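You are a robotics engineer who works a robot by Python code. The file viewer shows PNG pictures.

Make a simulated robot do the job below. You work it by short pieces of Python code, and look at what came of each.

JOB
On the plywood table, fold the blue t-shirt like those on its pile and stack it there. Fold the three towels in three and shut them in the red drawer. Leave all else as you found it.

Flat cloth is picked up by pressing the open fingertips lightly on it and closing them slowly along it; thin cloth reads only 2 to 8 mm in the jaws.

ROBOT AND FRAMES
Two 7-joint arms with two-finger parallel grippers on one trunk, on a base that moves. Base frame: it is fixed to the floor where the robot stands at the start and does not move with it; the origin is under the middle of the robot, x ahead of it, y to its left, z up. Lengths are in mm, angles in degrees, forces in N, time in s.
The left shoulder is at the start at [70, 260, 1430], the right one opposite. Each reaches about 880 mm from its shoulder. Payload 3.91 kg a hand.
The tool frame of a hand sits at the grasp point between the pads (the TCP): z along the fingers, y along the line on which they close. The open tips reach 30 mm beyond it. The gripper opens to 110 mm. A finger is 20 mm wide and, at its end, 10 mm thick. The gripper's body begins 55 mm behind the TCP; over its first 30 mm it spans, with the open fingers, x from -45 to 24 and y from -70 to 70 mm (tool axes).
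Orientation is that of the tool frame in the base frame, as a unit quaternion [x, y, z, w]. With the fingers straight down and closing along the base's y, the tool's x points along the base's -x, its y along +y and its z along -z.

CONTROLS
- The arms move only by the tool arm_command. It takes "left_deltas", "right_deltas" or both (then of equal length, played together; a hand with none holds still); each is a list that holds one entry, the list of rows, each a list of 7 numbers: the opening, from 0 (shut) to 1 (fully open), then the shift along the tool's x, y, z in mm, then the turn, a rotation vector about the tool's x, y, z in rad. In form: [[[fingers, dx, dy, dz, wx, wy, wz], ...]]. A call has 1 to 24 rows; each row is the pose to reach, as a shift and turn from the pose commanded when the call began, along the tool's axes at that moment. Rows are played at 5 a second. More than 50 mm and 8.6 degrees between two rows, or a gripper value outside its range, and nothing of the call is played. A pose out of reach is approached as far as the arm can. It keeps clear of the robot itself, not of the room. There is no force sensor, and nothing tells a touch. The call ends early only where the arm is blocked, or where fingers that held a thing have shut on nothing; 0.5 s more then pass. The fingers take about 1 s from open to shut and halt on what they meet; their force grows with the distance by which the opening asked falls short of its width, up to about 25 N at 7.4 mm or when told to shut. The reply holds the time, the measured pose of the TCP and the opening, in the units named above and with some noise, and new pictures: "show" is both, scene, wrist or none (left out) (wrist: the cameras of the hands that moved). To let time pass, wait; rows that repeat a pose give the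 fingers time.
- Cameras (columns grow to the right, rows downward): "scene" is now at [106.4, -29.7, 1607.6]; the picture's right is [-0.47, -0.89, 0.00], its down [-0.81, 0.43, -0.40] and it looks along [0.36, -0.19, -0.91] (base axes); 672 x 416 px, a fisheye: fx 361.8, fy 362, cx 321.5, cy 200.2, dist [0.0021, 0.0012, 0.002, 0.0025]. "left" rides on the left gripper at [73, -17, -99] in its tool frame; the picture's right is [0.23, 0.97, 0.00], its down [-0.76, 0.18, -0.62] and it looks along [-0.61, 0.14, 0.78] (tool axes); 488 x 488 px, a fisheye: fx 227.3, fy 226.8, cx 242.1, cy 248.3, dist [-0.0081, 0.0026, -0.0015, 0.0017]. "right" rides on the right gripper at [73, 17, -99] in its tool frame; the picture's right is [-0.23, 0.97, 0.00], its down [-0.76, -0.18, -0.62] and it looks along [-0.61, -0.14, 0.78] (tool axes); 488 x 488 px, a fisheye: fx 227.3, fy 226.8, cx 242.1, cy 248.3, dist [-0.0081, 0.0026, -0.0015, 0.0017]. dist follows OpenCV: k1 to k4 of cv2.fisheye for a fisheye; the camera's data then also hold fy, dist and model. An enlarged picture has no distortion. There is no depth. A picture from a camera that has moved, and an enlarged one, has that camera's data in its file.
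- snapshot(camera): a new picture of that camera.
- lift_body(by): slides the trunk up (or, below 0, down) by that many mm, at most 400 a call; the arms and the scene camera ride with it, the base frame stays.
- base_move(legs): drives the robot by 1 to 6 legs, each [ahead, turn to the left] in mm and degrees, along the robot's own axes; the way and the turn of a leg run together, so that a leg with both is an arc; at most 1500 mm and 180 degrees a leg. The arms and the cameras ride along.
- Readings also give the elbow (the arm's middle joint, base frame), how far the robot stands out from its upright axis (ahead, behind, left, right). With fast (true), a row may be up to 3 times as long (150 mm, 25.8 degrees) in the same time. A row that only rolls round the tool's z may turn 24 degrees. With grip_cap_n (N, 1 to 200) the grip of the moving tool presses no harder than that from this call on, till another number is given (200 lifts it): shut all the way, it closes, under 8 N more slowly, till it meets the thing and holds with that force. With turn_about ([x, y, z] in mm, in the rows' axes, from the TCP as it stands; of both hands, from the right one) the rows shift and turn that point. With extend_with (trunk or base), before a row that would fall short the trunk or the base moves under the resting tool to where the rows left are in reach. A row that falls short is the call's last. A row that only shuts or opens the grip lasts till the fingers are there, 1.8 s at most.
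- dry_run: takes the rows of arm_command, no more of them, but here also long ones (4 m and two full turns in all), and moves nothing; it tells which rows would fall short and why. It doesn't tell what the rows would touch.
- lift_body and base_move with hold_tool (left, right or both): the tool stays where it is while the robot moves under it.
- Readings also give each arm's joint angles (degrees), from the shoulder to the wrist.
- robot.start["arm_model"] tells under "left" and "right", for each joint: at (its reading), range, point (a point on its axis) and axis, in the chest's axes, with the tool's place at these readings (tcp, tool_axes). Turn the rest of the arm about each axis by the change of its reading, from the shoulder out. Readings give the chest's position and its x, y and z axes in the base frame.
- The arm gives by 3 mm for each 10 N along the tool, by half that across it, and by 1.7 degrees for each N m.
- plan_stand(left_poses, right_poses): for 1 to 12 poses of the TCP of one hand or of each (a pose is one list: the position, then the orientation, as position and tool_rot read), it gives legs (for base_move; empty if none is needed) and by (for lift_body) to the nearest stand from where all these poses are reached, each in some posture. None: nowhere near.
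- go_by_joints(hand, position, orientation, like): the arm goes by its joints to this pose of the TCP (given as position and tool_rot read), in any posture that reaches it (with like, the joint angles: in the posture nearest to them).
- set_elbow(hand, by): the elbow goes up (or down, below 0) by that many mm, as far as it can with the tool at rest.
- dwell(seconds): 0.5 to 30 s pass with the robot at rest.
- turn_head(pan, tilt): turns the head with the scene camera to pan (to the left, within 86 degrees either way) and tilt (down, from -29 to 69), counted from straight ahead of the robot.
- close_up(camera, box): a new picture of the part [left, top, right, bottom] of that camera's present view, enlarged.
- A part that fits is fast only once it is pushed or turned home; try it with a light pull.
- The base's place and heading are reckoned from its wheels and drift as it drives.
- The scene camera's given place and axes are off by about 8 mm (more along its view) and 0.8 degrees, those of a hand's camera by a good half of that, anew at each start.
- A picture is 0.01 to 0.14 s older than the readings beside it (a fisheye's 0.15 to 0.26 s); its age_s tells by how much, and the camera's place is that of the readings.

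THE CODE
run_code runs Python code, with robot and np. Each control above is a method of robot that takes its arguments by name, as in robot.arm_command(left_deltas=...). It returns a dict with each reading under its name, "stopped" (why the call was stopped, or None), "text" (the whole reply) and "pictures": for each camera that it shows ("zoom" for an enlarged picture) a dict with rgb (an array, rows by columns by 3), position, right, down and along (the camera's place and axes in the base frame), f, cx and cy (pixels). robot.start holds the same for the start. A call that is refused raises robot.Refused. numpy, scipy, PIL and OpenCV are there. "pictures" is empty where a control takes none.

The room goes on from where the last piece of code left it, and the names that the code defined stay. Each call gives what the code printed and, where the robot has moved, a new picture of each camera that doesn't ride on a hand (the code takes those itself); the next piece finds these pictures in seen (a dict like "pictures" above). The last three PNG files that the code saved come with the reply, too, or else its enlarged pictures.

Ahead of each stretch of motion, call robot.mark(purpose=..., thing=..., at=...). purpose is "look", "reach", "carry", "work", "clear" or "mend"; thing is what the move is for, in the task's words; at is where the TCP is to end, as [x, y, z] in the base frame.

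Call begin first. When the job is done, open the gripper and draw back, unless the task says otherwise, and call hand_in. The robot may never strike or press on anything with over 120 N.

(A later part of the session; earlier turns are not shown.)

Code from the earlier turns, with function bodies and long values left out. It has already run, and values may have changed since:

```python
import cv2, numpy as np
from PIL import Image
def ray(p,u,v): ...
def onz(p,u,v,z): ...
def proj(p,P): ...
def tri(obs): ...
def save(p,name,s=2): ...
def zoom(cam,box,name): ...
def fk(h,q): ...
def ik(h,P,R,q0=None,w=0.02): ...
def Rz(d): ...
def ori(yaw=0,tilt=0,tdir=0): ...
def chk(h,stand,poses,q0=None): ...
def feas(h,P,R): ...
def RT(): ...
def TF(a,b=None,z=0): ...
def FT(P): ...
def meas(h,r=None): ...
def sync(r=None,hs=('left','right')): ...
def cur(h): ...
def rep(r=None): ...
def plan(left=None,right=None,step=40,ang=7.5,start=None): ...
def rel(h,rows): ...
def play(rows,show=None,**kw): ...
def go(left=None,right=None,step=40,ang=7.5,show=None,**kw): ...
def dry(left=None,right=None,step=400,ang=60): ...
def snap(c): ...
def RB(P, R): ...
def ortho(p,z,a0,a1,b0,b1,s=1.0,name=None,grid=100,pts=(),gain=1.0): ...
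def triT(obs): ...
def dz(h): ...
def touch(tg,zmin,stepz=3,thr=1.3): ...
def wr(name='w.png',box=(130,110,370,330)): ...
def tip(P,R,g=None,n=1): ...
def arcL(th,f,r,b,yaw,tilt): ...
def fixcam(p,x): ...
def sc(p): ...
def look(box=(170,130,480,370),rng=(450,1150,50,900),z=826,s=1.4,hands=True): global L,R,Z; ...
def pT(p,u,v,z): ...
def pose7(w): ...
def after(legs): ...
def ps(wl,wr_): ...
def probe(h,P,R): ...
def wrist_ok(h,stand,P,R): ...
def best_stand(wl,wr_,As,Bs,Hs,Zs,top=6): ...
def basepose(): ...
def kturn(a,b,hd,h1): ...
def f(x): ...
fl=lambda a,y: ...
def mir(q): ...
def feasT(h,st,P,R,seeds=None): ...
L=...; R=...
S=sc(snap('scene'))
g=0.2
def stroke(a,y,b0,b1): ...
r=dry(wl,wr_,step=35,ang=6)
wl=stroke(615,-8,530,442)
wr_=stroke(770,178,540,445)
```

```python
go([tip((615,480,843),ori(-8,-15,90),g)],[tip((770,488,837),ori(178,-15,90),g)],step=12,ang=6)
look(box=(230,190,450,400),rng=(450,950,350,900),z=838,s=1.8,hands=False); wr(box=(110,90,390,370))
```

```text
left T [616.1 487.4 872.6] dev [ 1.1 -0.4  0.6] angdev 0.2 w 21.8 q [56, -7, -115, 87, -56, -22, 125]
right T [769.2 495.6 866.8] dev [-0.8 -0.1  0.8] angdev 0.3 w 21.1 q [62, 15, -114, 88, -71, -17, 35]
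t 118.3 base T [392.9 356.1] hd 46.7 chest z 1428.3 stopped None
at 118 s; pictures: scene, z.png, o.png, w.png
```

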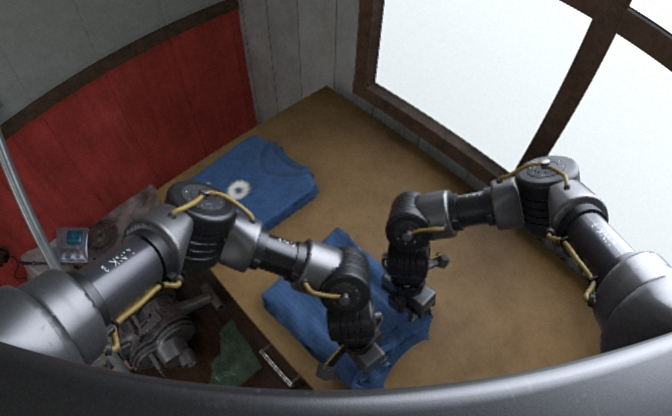

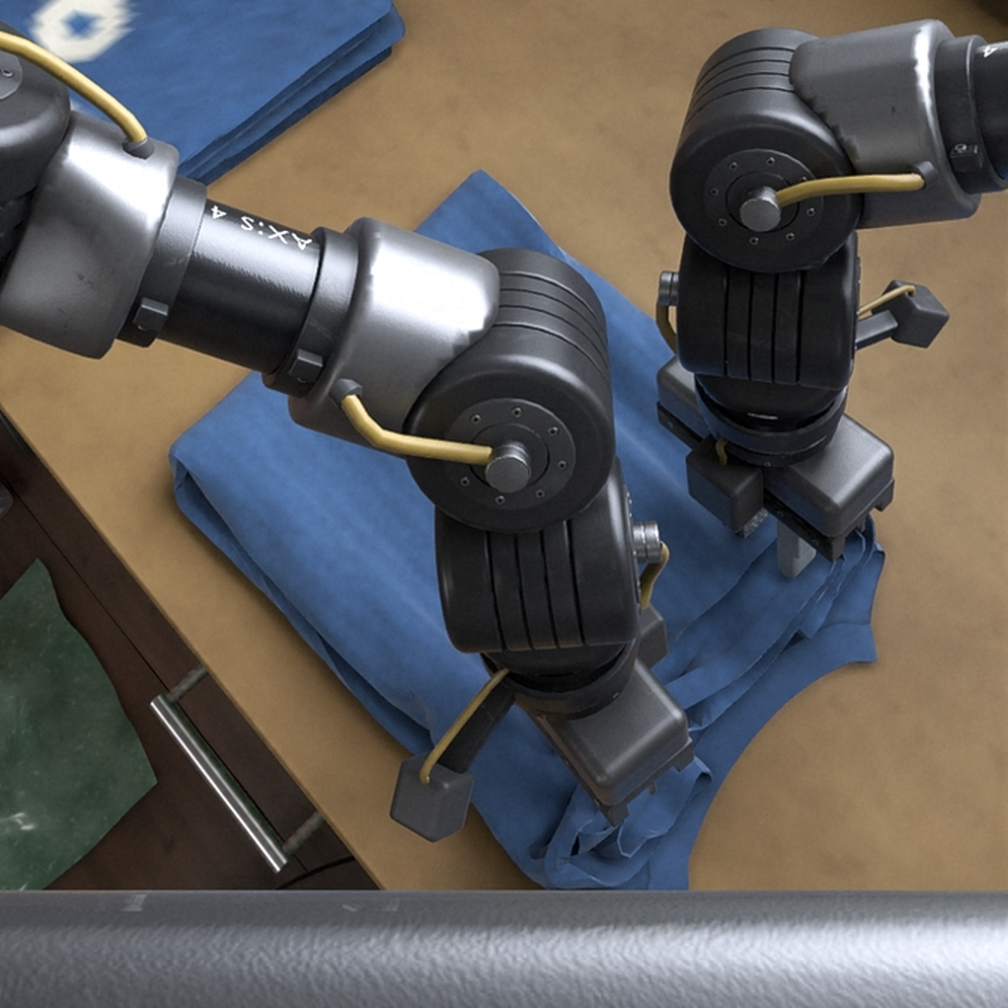

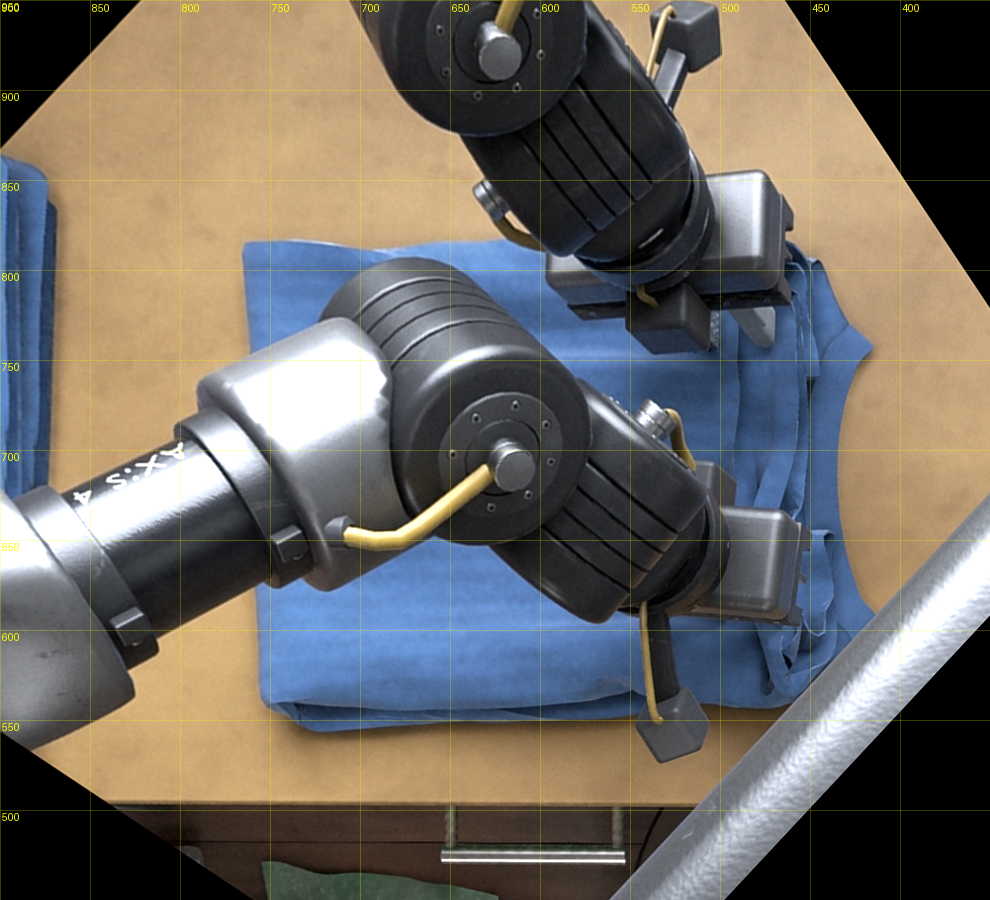

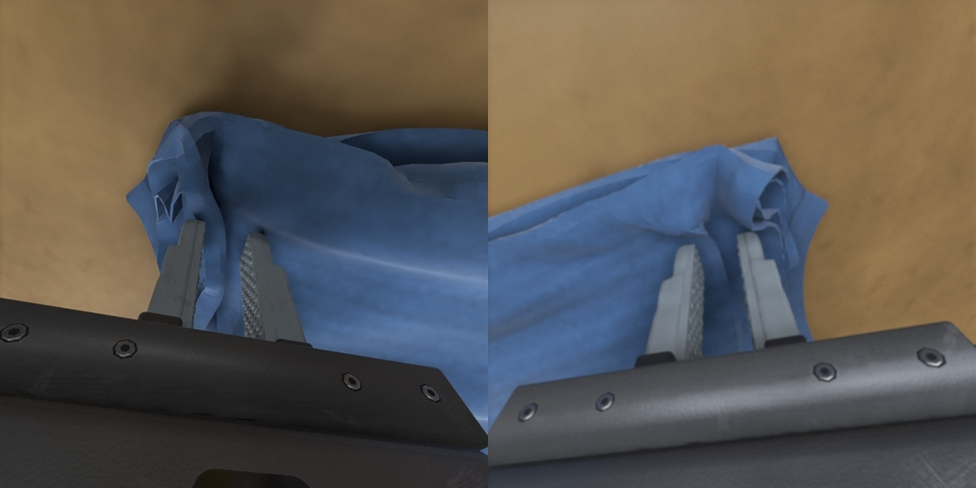

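```python
go([tip((615,440,849),ori(-8,-16,90),g),tip((612,440,885),ori(-8,-14,90),g)],[tip((770,452,846),ori(178,-15,90),g),tip((772,452,885),ori(178,-12,90),g)],step=14,ang=6)
g=36/110
robot.mark(purpose='reach',thing='blue t-shirt',at=TF(592,735,862).tolist())
wl=[((592,735,900),ori(-2),g)]; wr_=[((783,742,900),ori(178),g)]
r=dry(wl,wr_,step=40,ang=7)
if 'every row' in r['text']:
    go(wl,wr_,step=40,ang=7)
    look(box=(230,190,450,400),rng=(450,950,350,900),z=838,s=1.8)
```

```text
left T [613.1 447.  914.6] dev [ 1.1 -0.2  0.5] angdev 0.3 w 21.8 q [57, -12, -113, 93, -63, -25, 137]
right T [771.7 457.5 915. ] dev [-0.3 -0.7  0.7] angdev 0.4 w 20.9 q [68, 22, -117, 106, -70, -21, 44]
t 120.3 base T [392.9 356.1] hd 46.7 chest z 1429.6 stopped None
every row is in reach
left T [592.6 734.9 900.5] dev [ 0.6 -0.1  0.5] angdev 0.2 w 35.8 q [69, 13, -116, 92, -60, -22, 119]
right T [782.3 742.3 900.6] dev [-0.7  0.3  0.6] angdev 0.3 w 36.0 q [68, -10, -115, 40, -61, 2, 14]
t 123.1 base T [392.9 356.1] hd 46.7 chest z 1428.3 stopped None
at 123 s; pictures: scene, z.png, o.png, w.png
```

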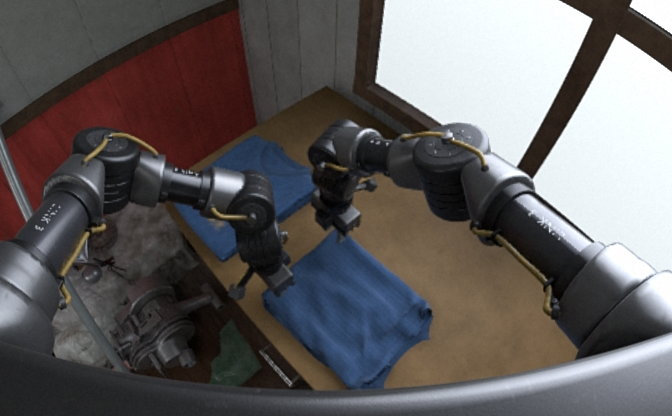

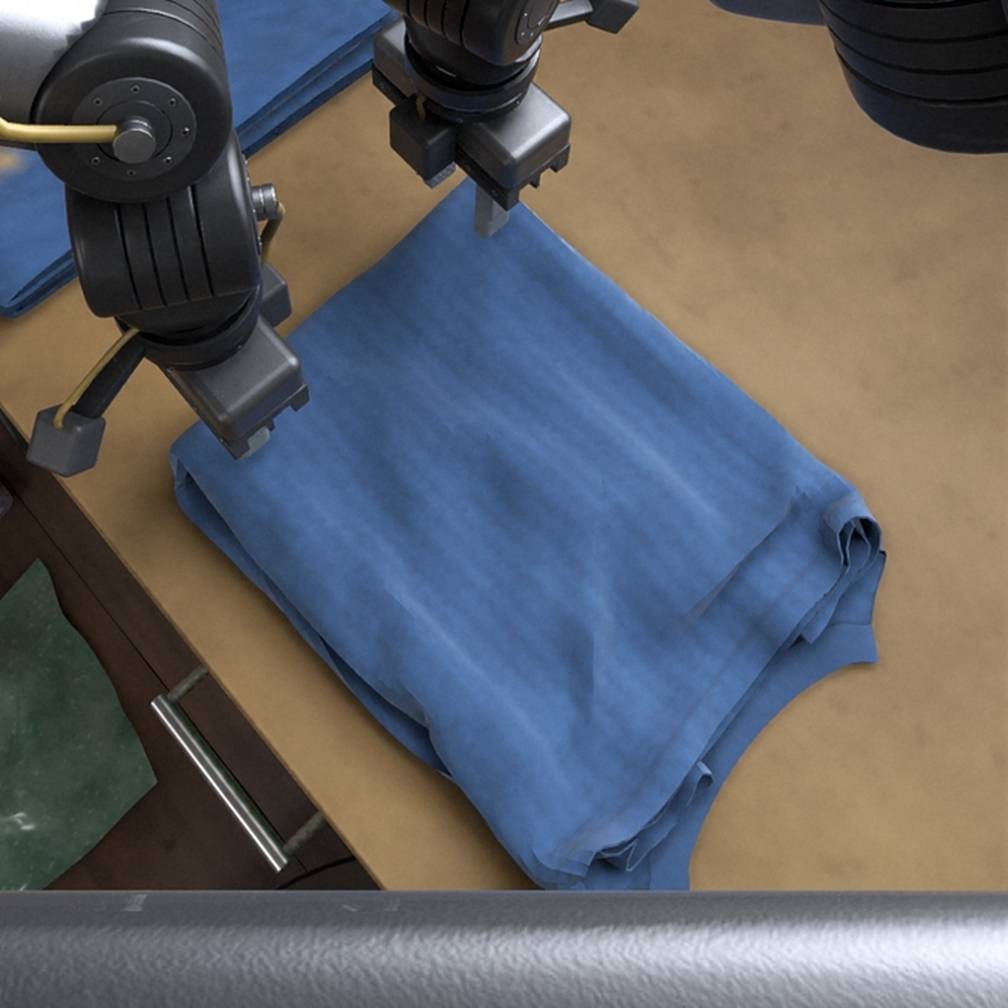

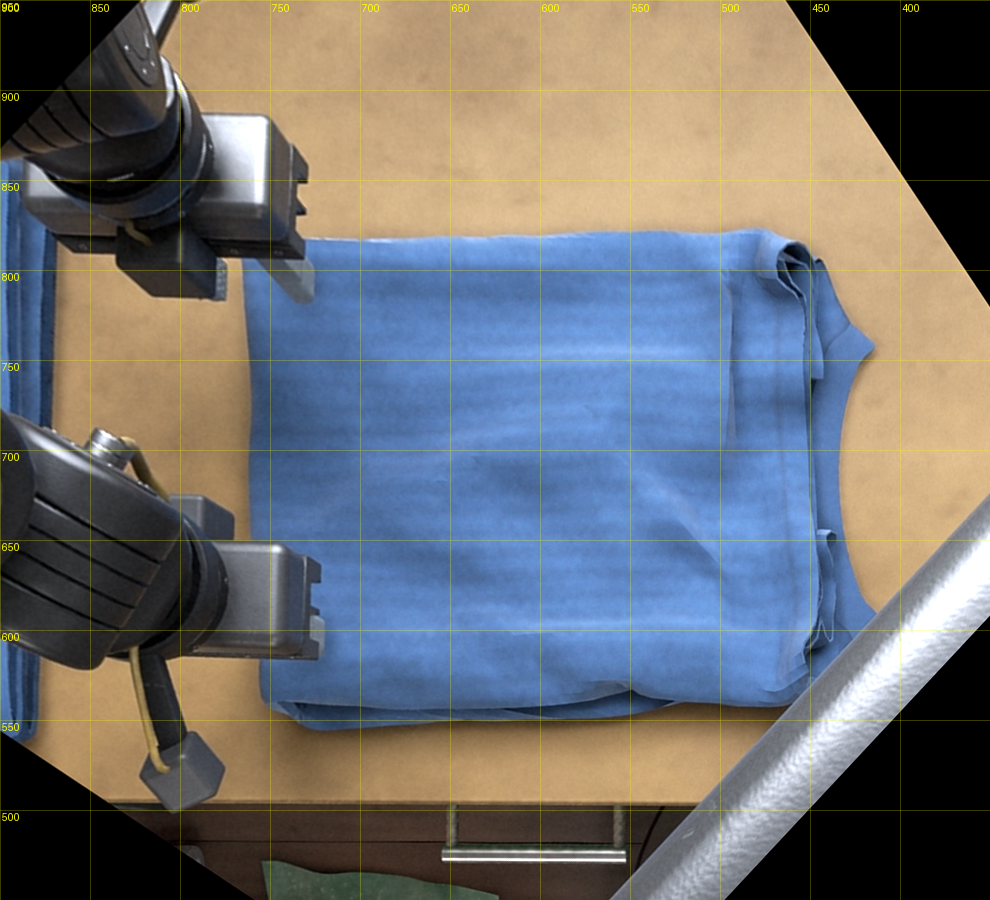

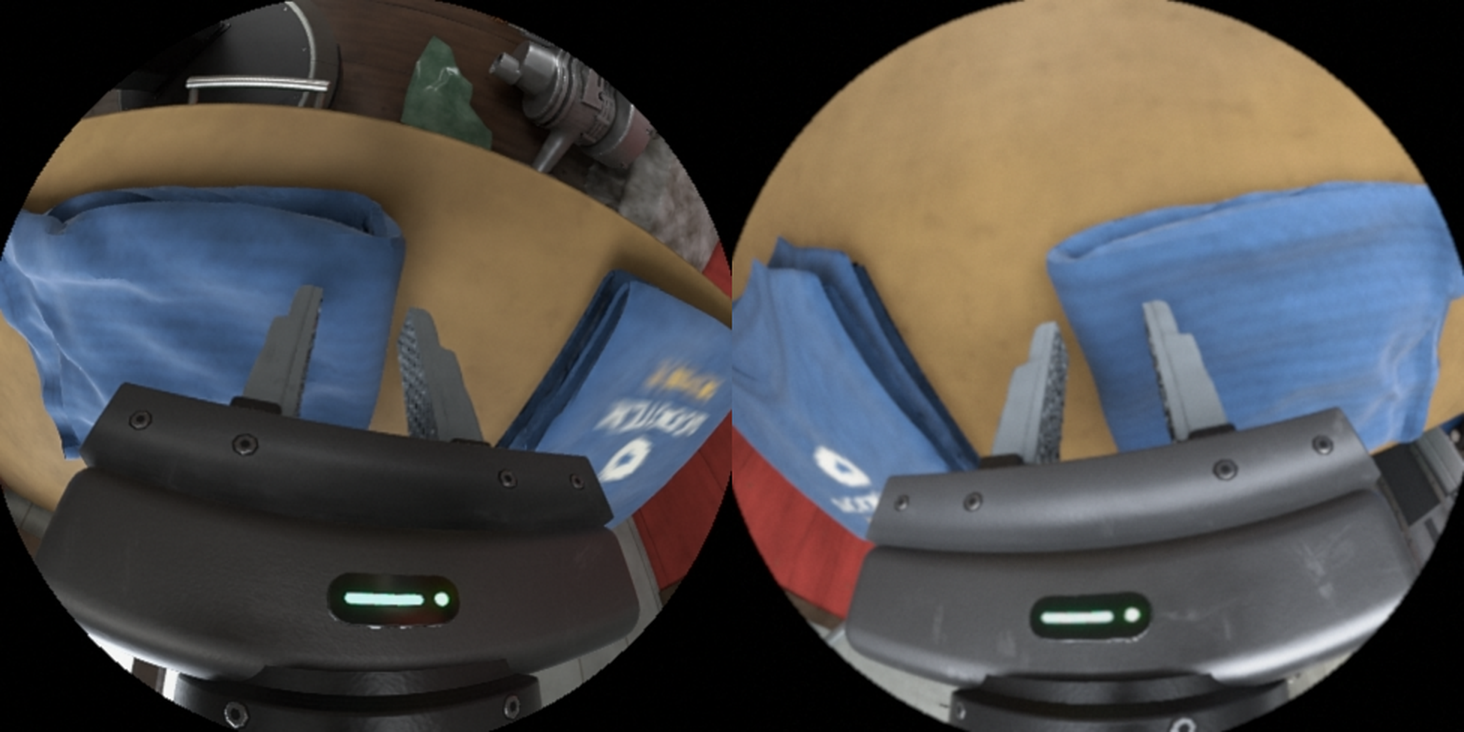

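```python
def pair(c,z,d,tl,tr,td,sep=191,g=0,frame=None,zr=None):
    """two tip poses; c centre, d direction right->left hand, td tilt direction; frame: stand whose robot frame c is given in -> mapped to present base"""
    u=np.array([np.cos(np.radians(d)),np.sin(np.radians(d))])*sep/2
    l=tip((*(np.array(c)+u),z),ori(d-180,tl,td),g); r_=tip((*(np.array(c)-u),zr or z),ori(d,tr,td),g)
    if frame is not None:
        out=[]
        for w in (l,r_):
            P=Rz(-frame[2])@(w[0]-[frame[0],frame[1],0]); R_=Rz(-frame[2])@w[1]
            out.append(RB(P,R_)+(g,1))
        l,r_=out
    return l,r_
RF=(0,0,0)
def seq(PS,td=15,t0=60,t1=35):
    W=[pair((687,738),835,179,0,0,90),pair((690,770),1000,179,0,15,90),
       pair((570,20),1225,125,20,40,25,frame=RF),pair((610,-80),1240,78,45,50,-8,frame=RF),pair((785,985),1240,90,t0-5,t0-5,td,frame=PS),
       pair((860,1033),1215,90,t0,t0,td,frame=PS),pair((700,1033),1030,90,48,48,td,frame=PS),pair((550,1033),880,90,t1,t1,td,frame=PS)]
    return [w[0] for w in W],[w[1] for w in W]
for PS in [(325,505,60),(345,505,64)]:
  for td in (15,25):
    wl,wr_=seq(PS,td); print(PS,td,len(plan(wl,wr_,75,16)['left']),end=' '); r=dry(wl,wr_,step=75,ang=16)
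```

```text
(325, 505, 60) 15 24 right hand would fall short: row 15, 23, 24 (row 15: joint 5, 7 at its end (1 is at the shoulder); short by 3.0 mm and 3.0 degrees; no clear posture reaches the last pose from here; it does with the base 100.0 mm ahead and 0.0 to the left; it does with the tool turned by [15.0, 26.0, 4.0] degrees about the base axes; with extend_with the robot looks for a place from which the rows are in reach)
(325, 505, 60) 25 24 right hand would fall short: row 15, 16, 19, 20, 21, 22, 24 (row 15: joint 5, 7 at its end (1 is at the shoulder); short by 9.0 mm and 10.0 degrees; no clear posture reaches the last pose from here; it does with the base 100.0 mm ahead and 0.0 to the left; it does with the tool turned by [14.0, 26.0, 7.0] degrees about the base axes; with extend_with the robot looks for a place from which the rows are in reach)
(345, 505, 64) 15 25 Traceback (most recent call last):
  File "code62", line 21, in <module>
    wl,wr_=seq(PS,td); print(PS,td,len(plan(wl,wr_,75,16)['left']),end=' '); r=dry(wl,wr_,step=75,ang=16)
                                                                               ~~~^^^^^^^^^^^^^^^^^^^^^^^
  File "code11", line 57, in dry
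    r=robot.dry_run(**{h+'_deltas':rel(h,rows[h]) for h in rows}); print(r['text']); return r
Refused: the rows must be a list of 1 to 24 entries
at 123 s; pictures: scene
```

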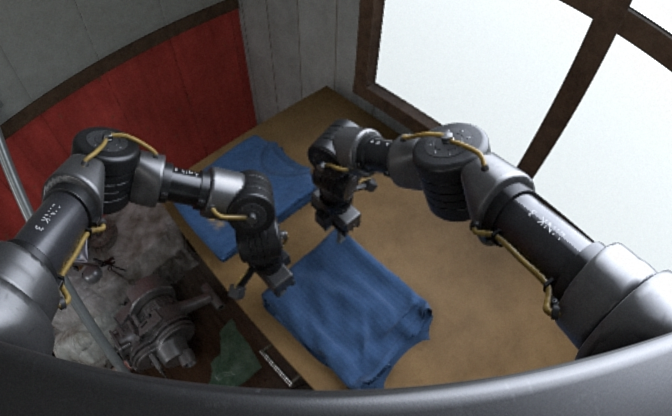

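```python
def seq(PS,td=15,tr=(35,35,35,35,30,20),tdr=None,tl=(20,45,55,60,48,35)):
    tdr=td if tdr is None else tdr
    spec=[((570,20),1225,125,25,RF),((610,-80),1240,78,-8,RF),((785,985),1240,90,None,PS),((860,1033),1215,90,None,PS),((700,1033),1030,90,None,PS),((550,1033),880,90,None,PS)]
    wl=[pair((687,738),835,179,0,0,90)[0],pair((690,770),1000,179,0,15,90)[0]]; wr_=[pair((687,738),835,179,0,0,90)[1],pair((690,770),1000,179,0,15,90)[1]]
    for i,(c,z,d,t,fr) in enumerate(spec):
        wl.append(pair(c,z,d,tl[i],tr[i],td if t is None else t,frame=fr)[0]); wr_.append(pair(c,z,d,tl[i],tr[i],tdr if t is None else t,frame=fr)[1])
    return wl,wr_
for PS in [(325,505,60),(345,505,66)]:
  for tr,tdr in [((30,30,30,30,25,15),15),((30,30,35,35,35,30),0),((40,60,70,70,50,20),0),((20,15,15,15,15,15),15)]:
    wl,wr_=seq(PS,15,tr,tdr); print(PS,tr,tdr,end=' '); r=dry(wl,wr_,step=90,ang=20)
```

```text
(325, 505, 60) (30, 30, 30, 30, 25, 15) 15 every row is in reach
(325, 505, 60) (30, 30, 35, 35, 35, 30) 0 right hand would fall short: row 20 (row 20: joint 2, 5 at its end (1 is at the shoulder); short by 71.0 mm and 2.0 degrees; no clear posture reaches the last pose from here; it does with the tool turned by [16.0, 25.0, 0.0] degrees about the base axes; with extend_with the robot looks for a place from which the rows are in reach)
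(325, 505, 60) (40, 60, 70, 70, 50, 20) 0 right hand would fall short: row 12, 13, 14, 15, 16, 17, 18, 20 (row 12: the arm would meet the robot's body; short by 8.0 mm and 20.0 degrees; the last pose is in reach with the trunk moved by -300.0 mm; with extend_with the robot looks for a place from which the rows are in reach)
(325, 505, 60) (20, 15, 15, 15, 15, 15) 15 every row is in reach
(345, 505, 66) (30, 30, 30, 30, 25, 15) 15 every row is in reach
(345, 505, 66) (30, 30, 35, 35, 35, 30) 0 right hand would fall short: row 20 (row 20: the arm would meet the robot's body; short by 44.0 mm and 1.0 degrees; no clear posture reaches the last pose from here; it does with the base 100.0 mm ahead and 0.0 to the left; it does with the tool turned by [18.0, 24.0, 0.0] degrees about the base axes; with extend_with the robot looks for a place from which the rows are in reach)
(345, 505, 66) (40, 60, 70, 70, 50, 20) 0 right hand would fall short: row 12, 13, 14, 15, 16, 17 (row 12: joint 3, 5, 7 at its end (1 is at the shoulder); short by 25.0 mm and 22.0 degrees; the last pose is in reach with the trunk moved by -150.0 mm; with extend_with the robot looks for a place from which the rows are in reach)
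(345, 505, 66) (20, 15, 15, 15, 15, 15) 15 every row is in reach
at 123 s; pictures: scene
```

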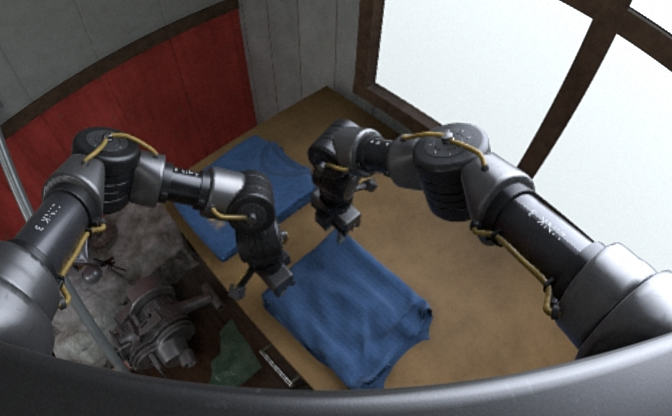

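```python
print(pT(L,400/1.5,280/1.5,832),pT(L,385/1.5,350/1.5,832),pT(R,(1060-732)/1.5,300/1.5,832),pT(R,(1080-732)/1.5,350/1.5,832))
bl=pT(L,400/1.5,280/1.5,832)[1]-25; br=pT(R,(1060-732)/1.5,300/1.5,832)[1]-25; print(bl,br)
go([((592,bl,870),ori(-2),g)],[((782,br,870),ori(178),g)],step=15,ang=5)
touch({'left':(592,bl,862),'right':(782,br,862)},850,stepz=2,thr=1.8)
wr()
```

```text
[584.3 753.5 832. ] [630.3 756.2 832. ] [780.9 761.8 832. ] [746.  760.8 832. ]
728.5452983170622 736.8254515184425
left T [592.3 728.3 870.6] dev [ 0.3 -0.3  0.6] angdev 0.2 w 35.8 q [66, 12, -117, 88, -57, -23, 116]
right T [781.3 736.2 870.6] dev [-0.7 -0.6  0.6] angdev 0.2 w 36.0 q [65, -12, -117, 34, -58, 3, 11]
t 124.9 base T [392.9 356.1] hd 46.7 chest z 1428.3 stopped None
left 862.0 lag 1.8 None
right 862.0 lag 2.6 None
at 126 s; pictures: scene, w.png
```

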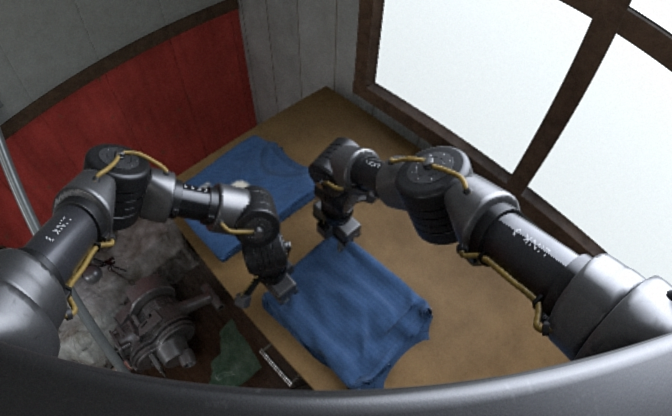

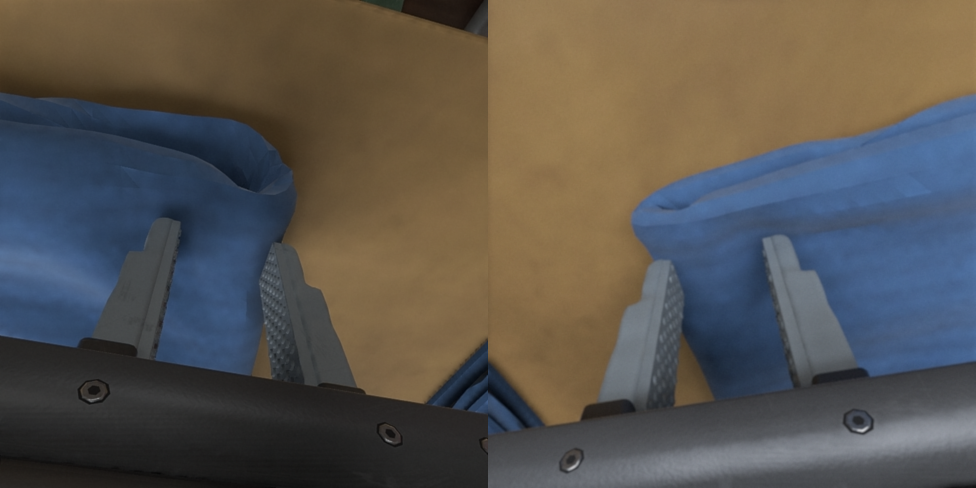

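```python
go([((592,bl+9,860.5),None,0.0,7),(None,None,0.0,1)],[((782,br+9,861),None,0.0,7),(None,None,0.0,1)])
wr('w1.png')
robot.mark(purpose='carry',thing='blue t-shirt',at=TF(550,1128,905).tolist())
go([tip((592,bl+14,900),ori(-2),0)],[tip((782,br+14,900),ori(178,6,90),0)],step=18)
wr('w2.png',box=(90,70,410,390)); Z=sc(zoom('scene',[230,190,450,400],'z.png'))
```

```text
left T [591.9 736.6 863. ] dev [-0.1 -1.   2.5] angdev 0.6 w 8.4 q [65, 12, -117, 86, -55, -22, 113]
right T [781.3 744.2 863.4] dev [-0.7 -1.6  2.4] angdev 0.3 w 7.7 q [62, -18, -123, 20, -56, 11, 8]
t 127.2 base T [392.9 356.1] hd 46.7 chest z 1428.3 stopped None
left T [592.3 742.1 930.1] dev [ 0.3 -0.5  0.1] angdev 0.4 w 7.2 q [72, 15, -114, 97, -63, -21, 122]
right T [781.3 747.4 930.3] dev [-0.7 -0.2  0.5] angdev 0.1 w 7.2 q [71, -2, -108, 56, -60, -9, 18]
t 129.4 base T [392.9 356.1] hd 46.7 chest z 1428.6 stopped None
at 130 s; pictures: scene, w1.png, w2.png, z.png
```

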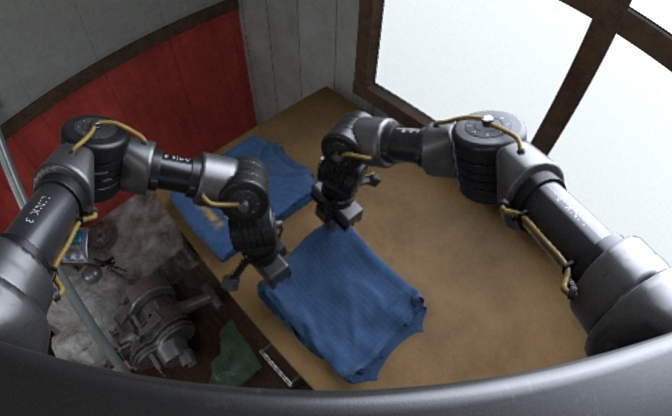

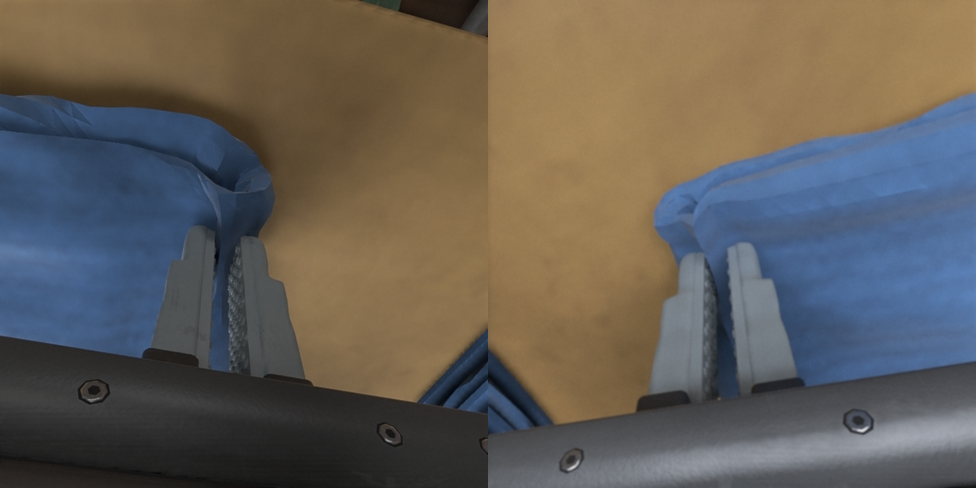

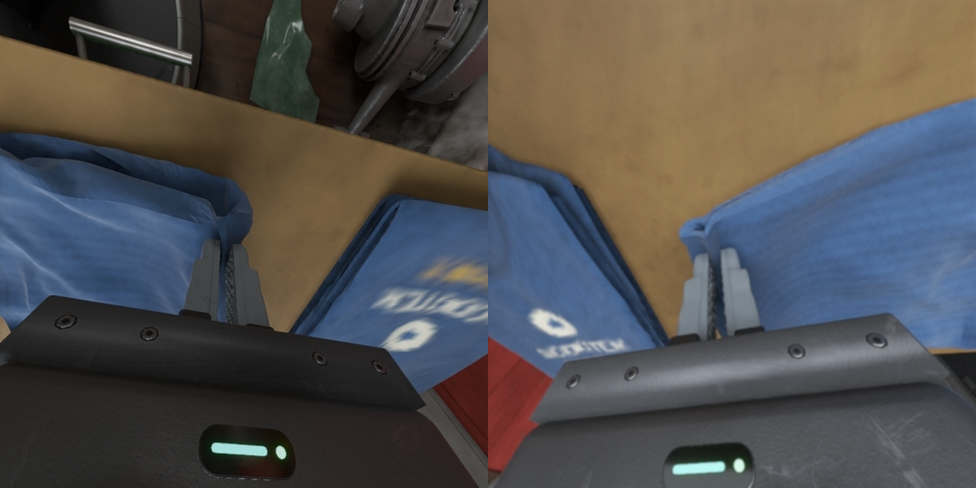

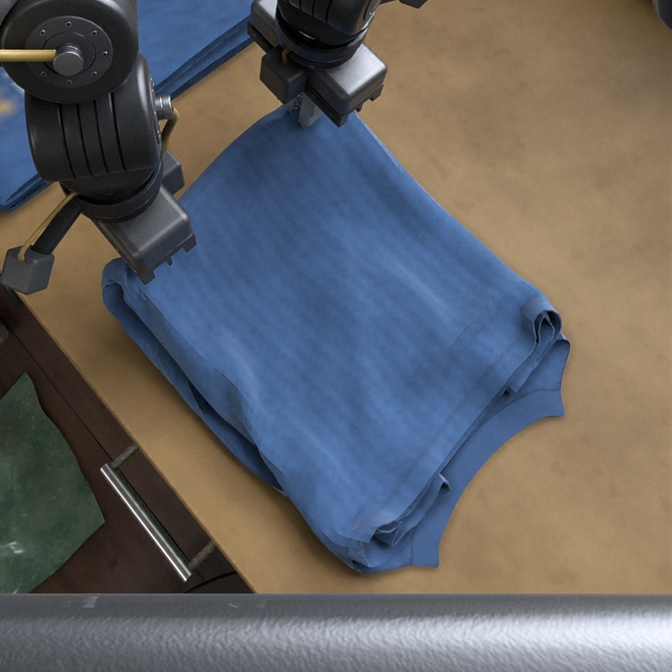

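```python
PS=(335,505,63)
W=[pair((690,760),1030,177.5,0,15,90,sep=190),pair((710,765),1170,177.5,5,22,90,sep=190),pair((570,20),1228,125,20,30,25,frame=RF,sep=190),pair((610,-80),1245,78,45,30,-8,frame=RF,sep=190),pair((790,985),1250,90,55,30,15,frame=PS,sep=190)]
W2=[pair((860,1033),1215,90,60,30,15,frame=PS,sep=190),pair((700,1033),1030,90,48,25,15,frame=PS,sep=190),pair((550,1033),880,90,35,15,15,frame=PS,sep=190)]
r=dry([w[0] for w in W+W2],[w[1] for w in W+W2],step=80,ang=18)
if 'every row' in r['text']:
    go([w[0] for w in W[:3]],[w[1] for w in W[:3]],step=22,ang=5)
    save(snap('scene'),'s.png'); L=snap('left'); R=snap('right')
    Image.fromarray(np.hstack([L['rgb'],R['rgb']])).resize((1464,732),Image.LANCZOS).save('w.png')
```

```text
every row is in reach
left T [ 671.6  788.9 1256.4] dev [-0.4  0.3  0.2] angdev 0.1 w 7.0 q [121, 5, -116, 112, -70, 5, 138]
right T [ 858.8  756.6 1254.5] dev [ 0.3 -0.2  0.5] angdev 0.3 w 6.7 q [101, 18, -94, 97, -70, -14, 43]
t 133.6 base T [392.9 356.1] hd 46.7 chest z 1427.8 stopped None
at 136 s; pictures: scene, s.png, w.png
```

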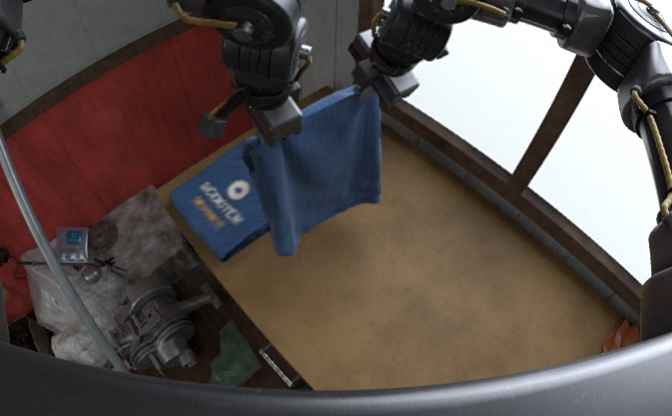

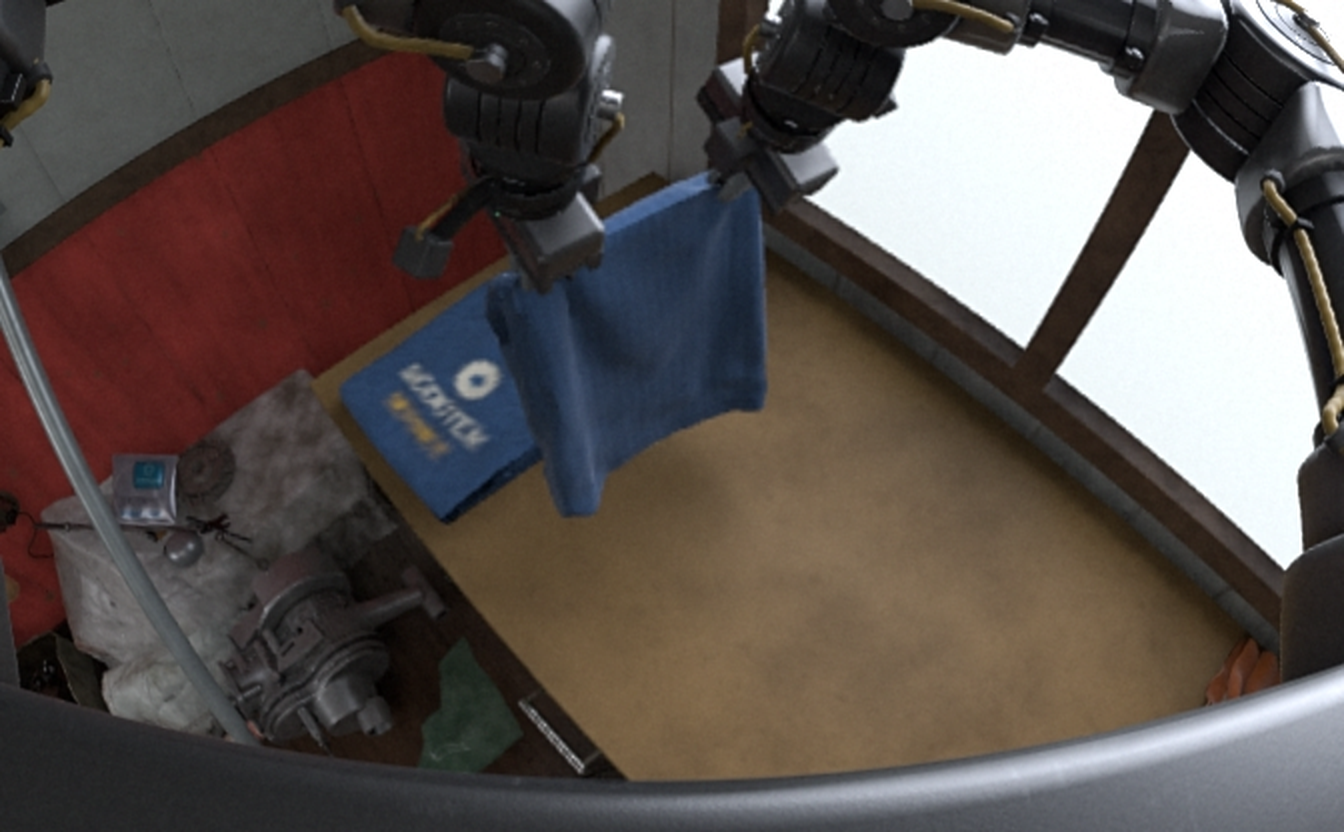

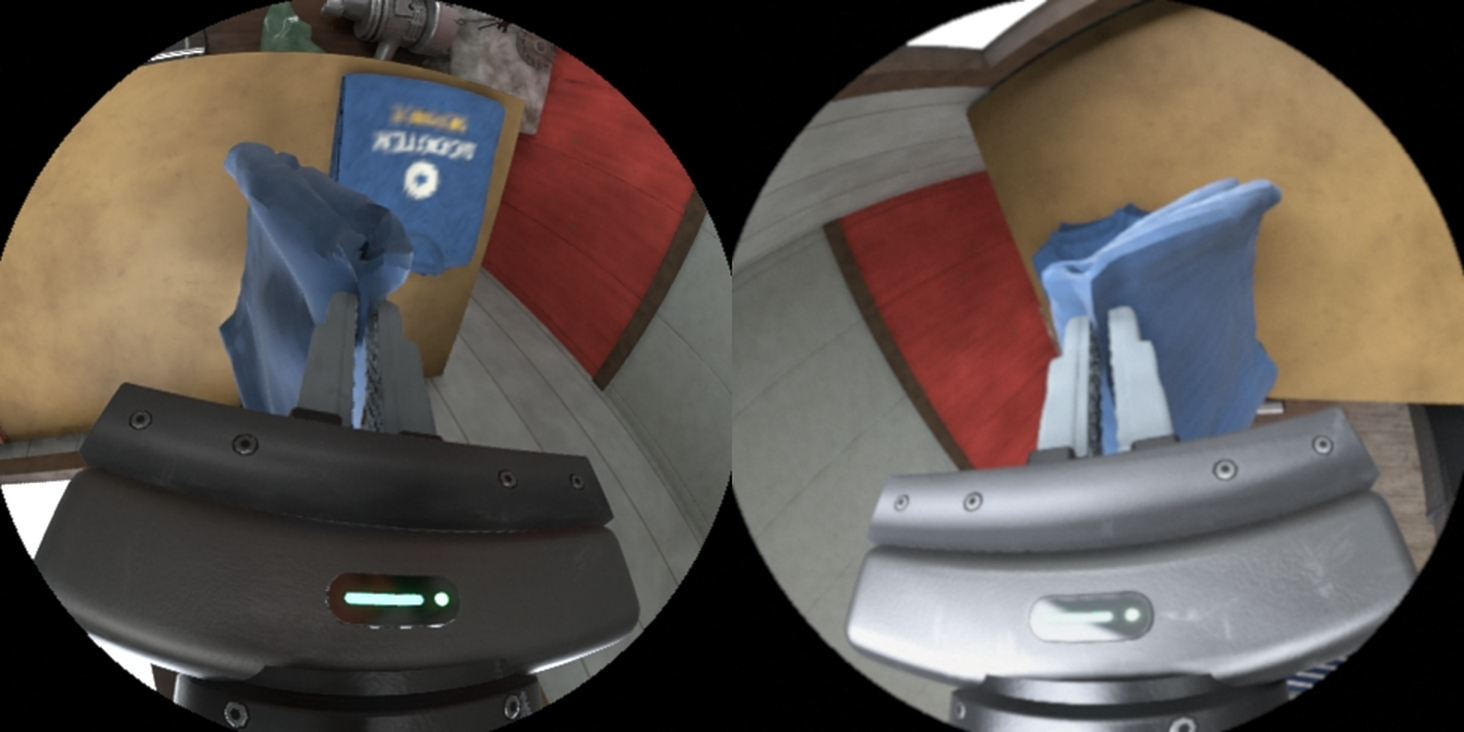

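```python
S=sc(snap('scene')); ortho(S,0,50,700,600,1300,1.2,'floor.png',gain=2)
go([w[0] for w in W[3:]],[w[1] for w in W[3:]],step=22,ang=5)
save(snap('scene'),'s.png'); L=snap('left'); R=snap('right')
Image.fromarray(np.hstack([L['rgb'],R['rgb']])).resize((1464,732),Image.LANCZOS).save('w.png')
```

```text
left T [ 966.6  780.8 1268.2] dev [ 0.1 -0.1  1. ] angdev 0.4 w 5.8 q [105, -3, -124, 70, -14, -5, 21]
right T [ 922.6  598.  1275.7] dev [-0.1 -0.3 -0.3] angdev 0.2 w 6.2 q [126, 11, -129, 112, -73, 4, 155]
t 140.8 base T [392.9 356.1] hd 46.7 chest z 1428.1 stopped None
at 143 s; pictures: scene, floor.png, s.png, w.png
```

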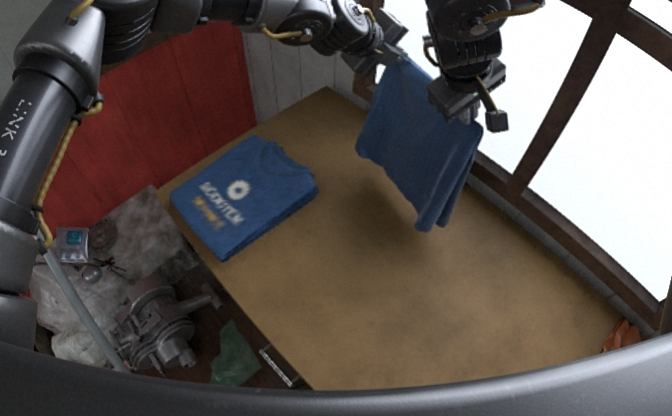

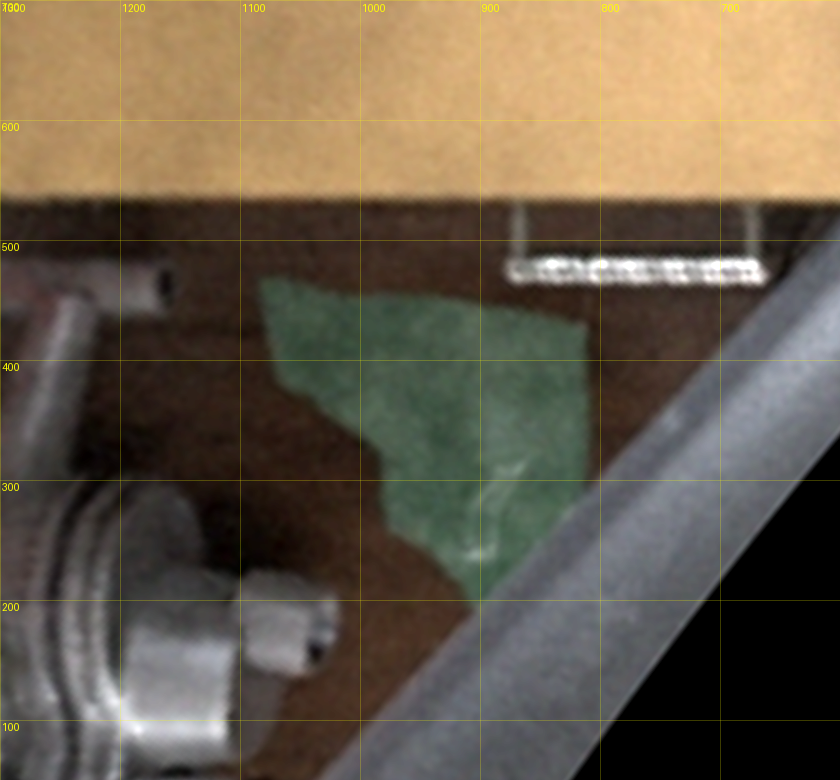

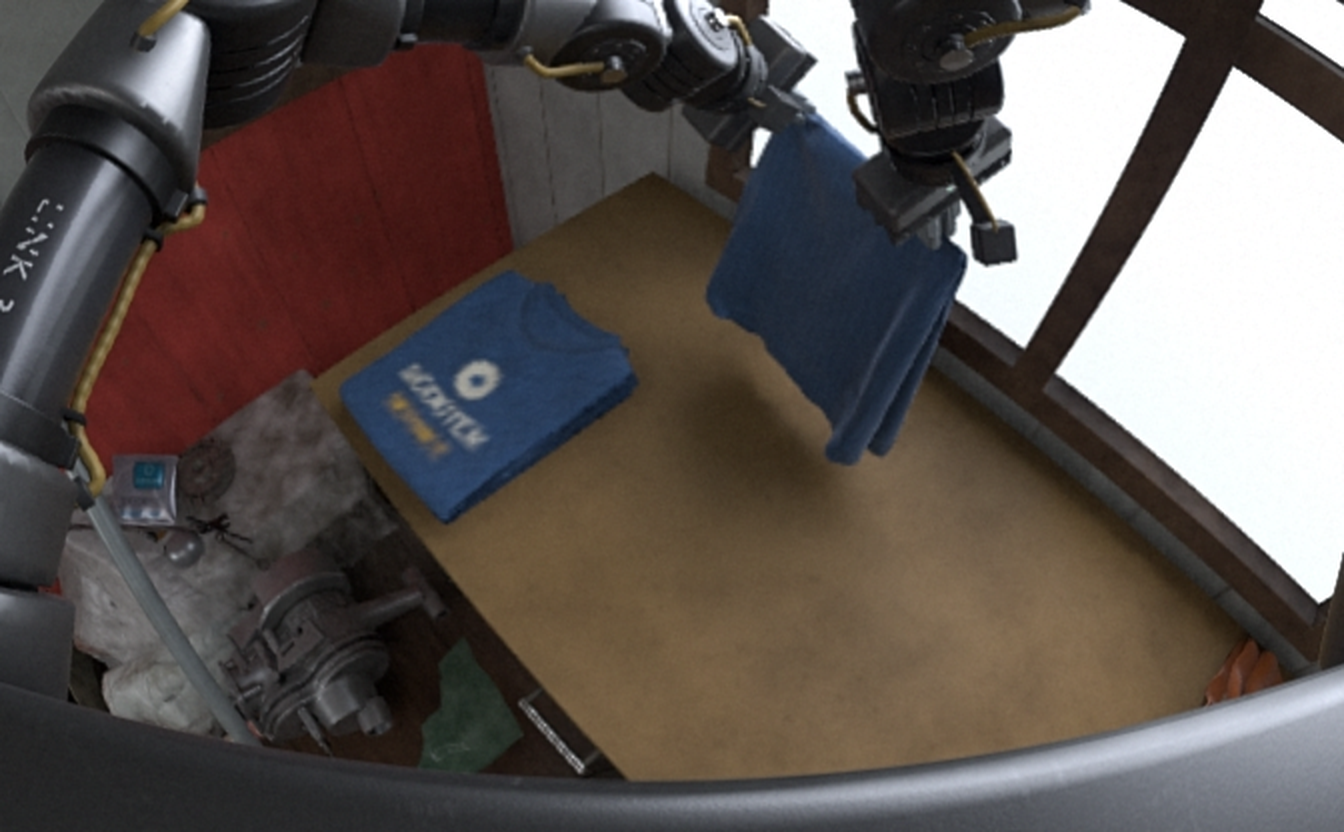

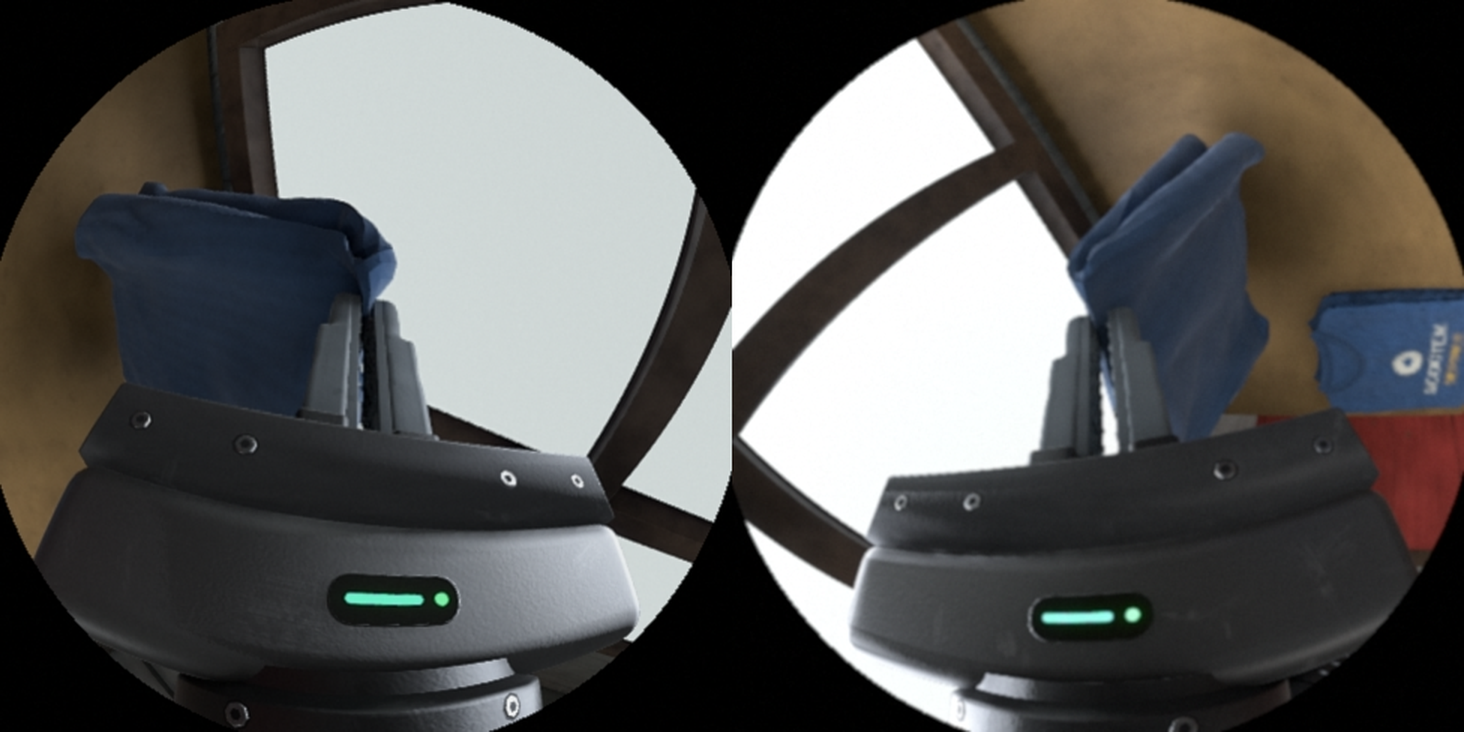

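```python
a0,b0,h0=basepose()
d1=(335-a0)/np.cos(np.radians(h0)); b1=b0+d1*np.sin(np.radians(h0))
lg=[[float(d1),0],[0,float(90-h0)],[float(508-b1),0],[0,-27]]; print(lg)
r=robot.base_move(legs=lg); sync(r); rep()
S=sc(r['pictures']['scene']); save(S,'s.png'); ortho(S,853,450,1000,800,1300,1.6,'o.png',grid=50,gain=1.3)
L=snap('left'); R=snap('right')
Image.fromarray(np.hstack([L['rgb'],R['rgb']])).resize((1464,732),Image.LANCZOS).save('w.png')
```

```text
[[-84.47175784131122, 0], [0, 43.3], [213.3455632254271, 0], [0, -27]]
left T [ 769.7 1083.5 1268.5] dev [0. 0. 0.] angdev 0.0 w 3.4 q [105, -3, -124, 70, -15, -5, 21]
right T [ 779.1  895.5 1275.4] dev [0. 0. 0.] angdev 0.0 w 6.0 q [126, 11, -129, 112, -73, 4, 155]
t 149.0 base T [332.9 514.5] hd 63.3 chest z 1428.1 stopped None
at 151 s; pictures: scene, s.png, o.png, w.png
```

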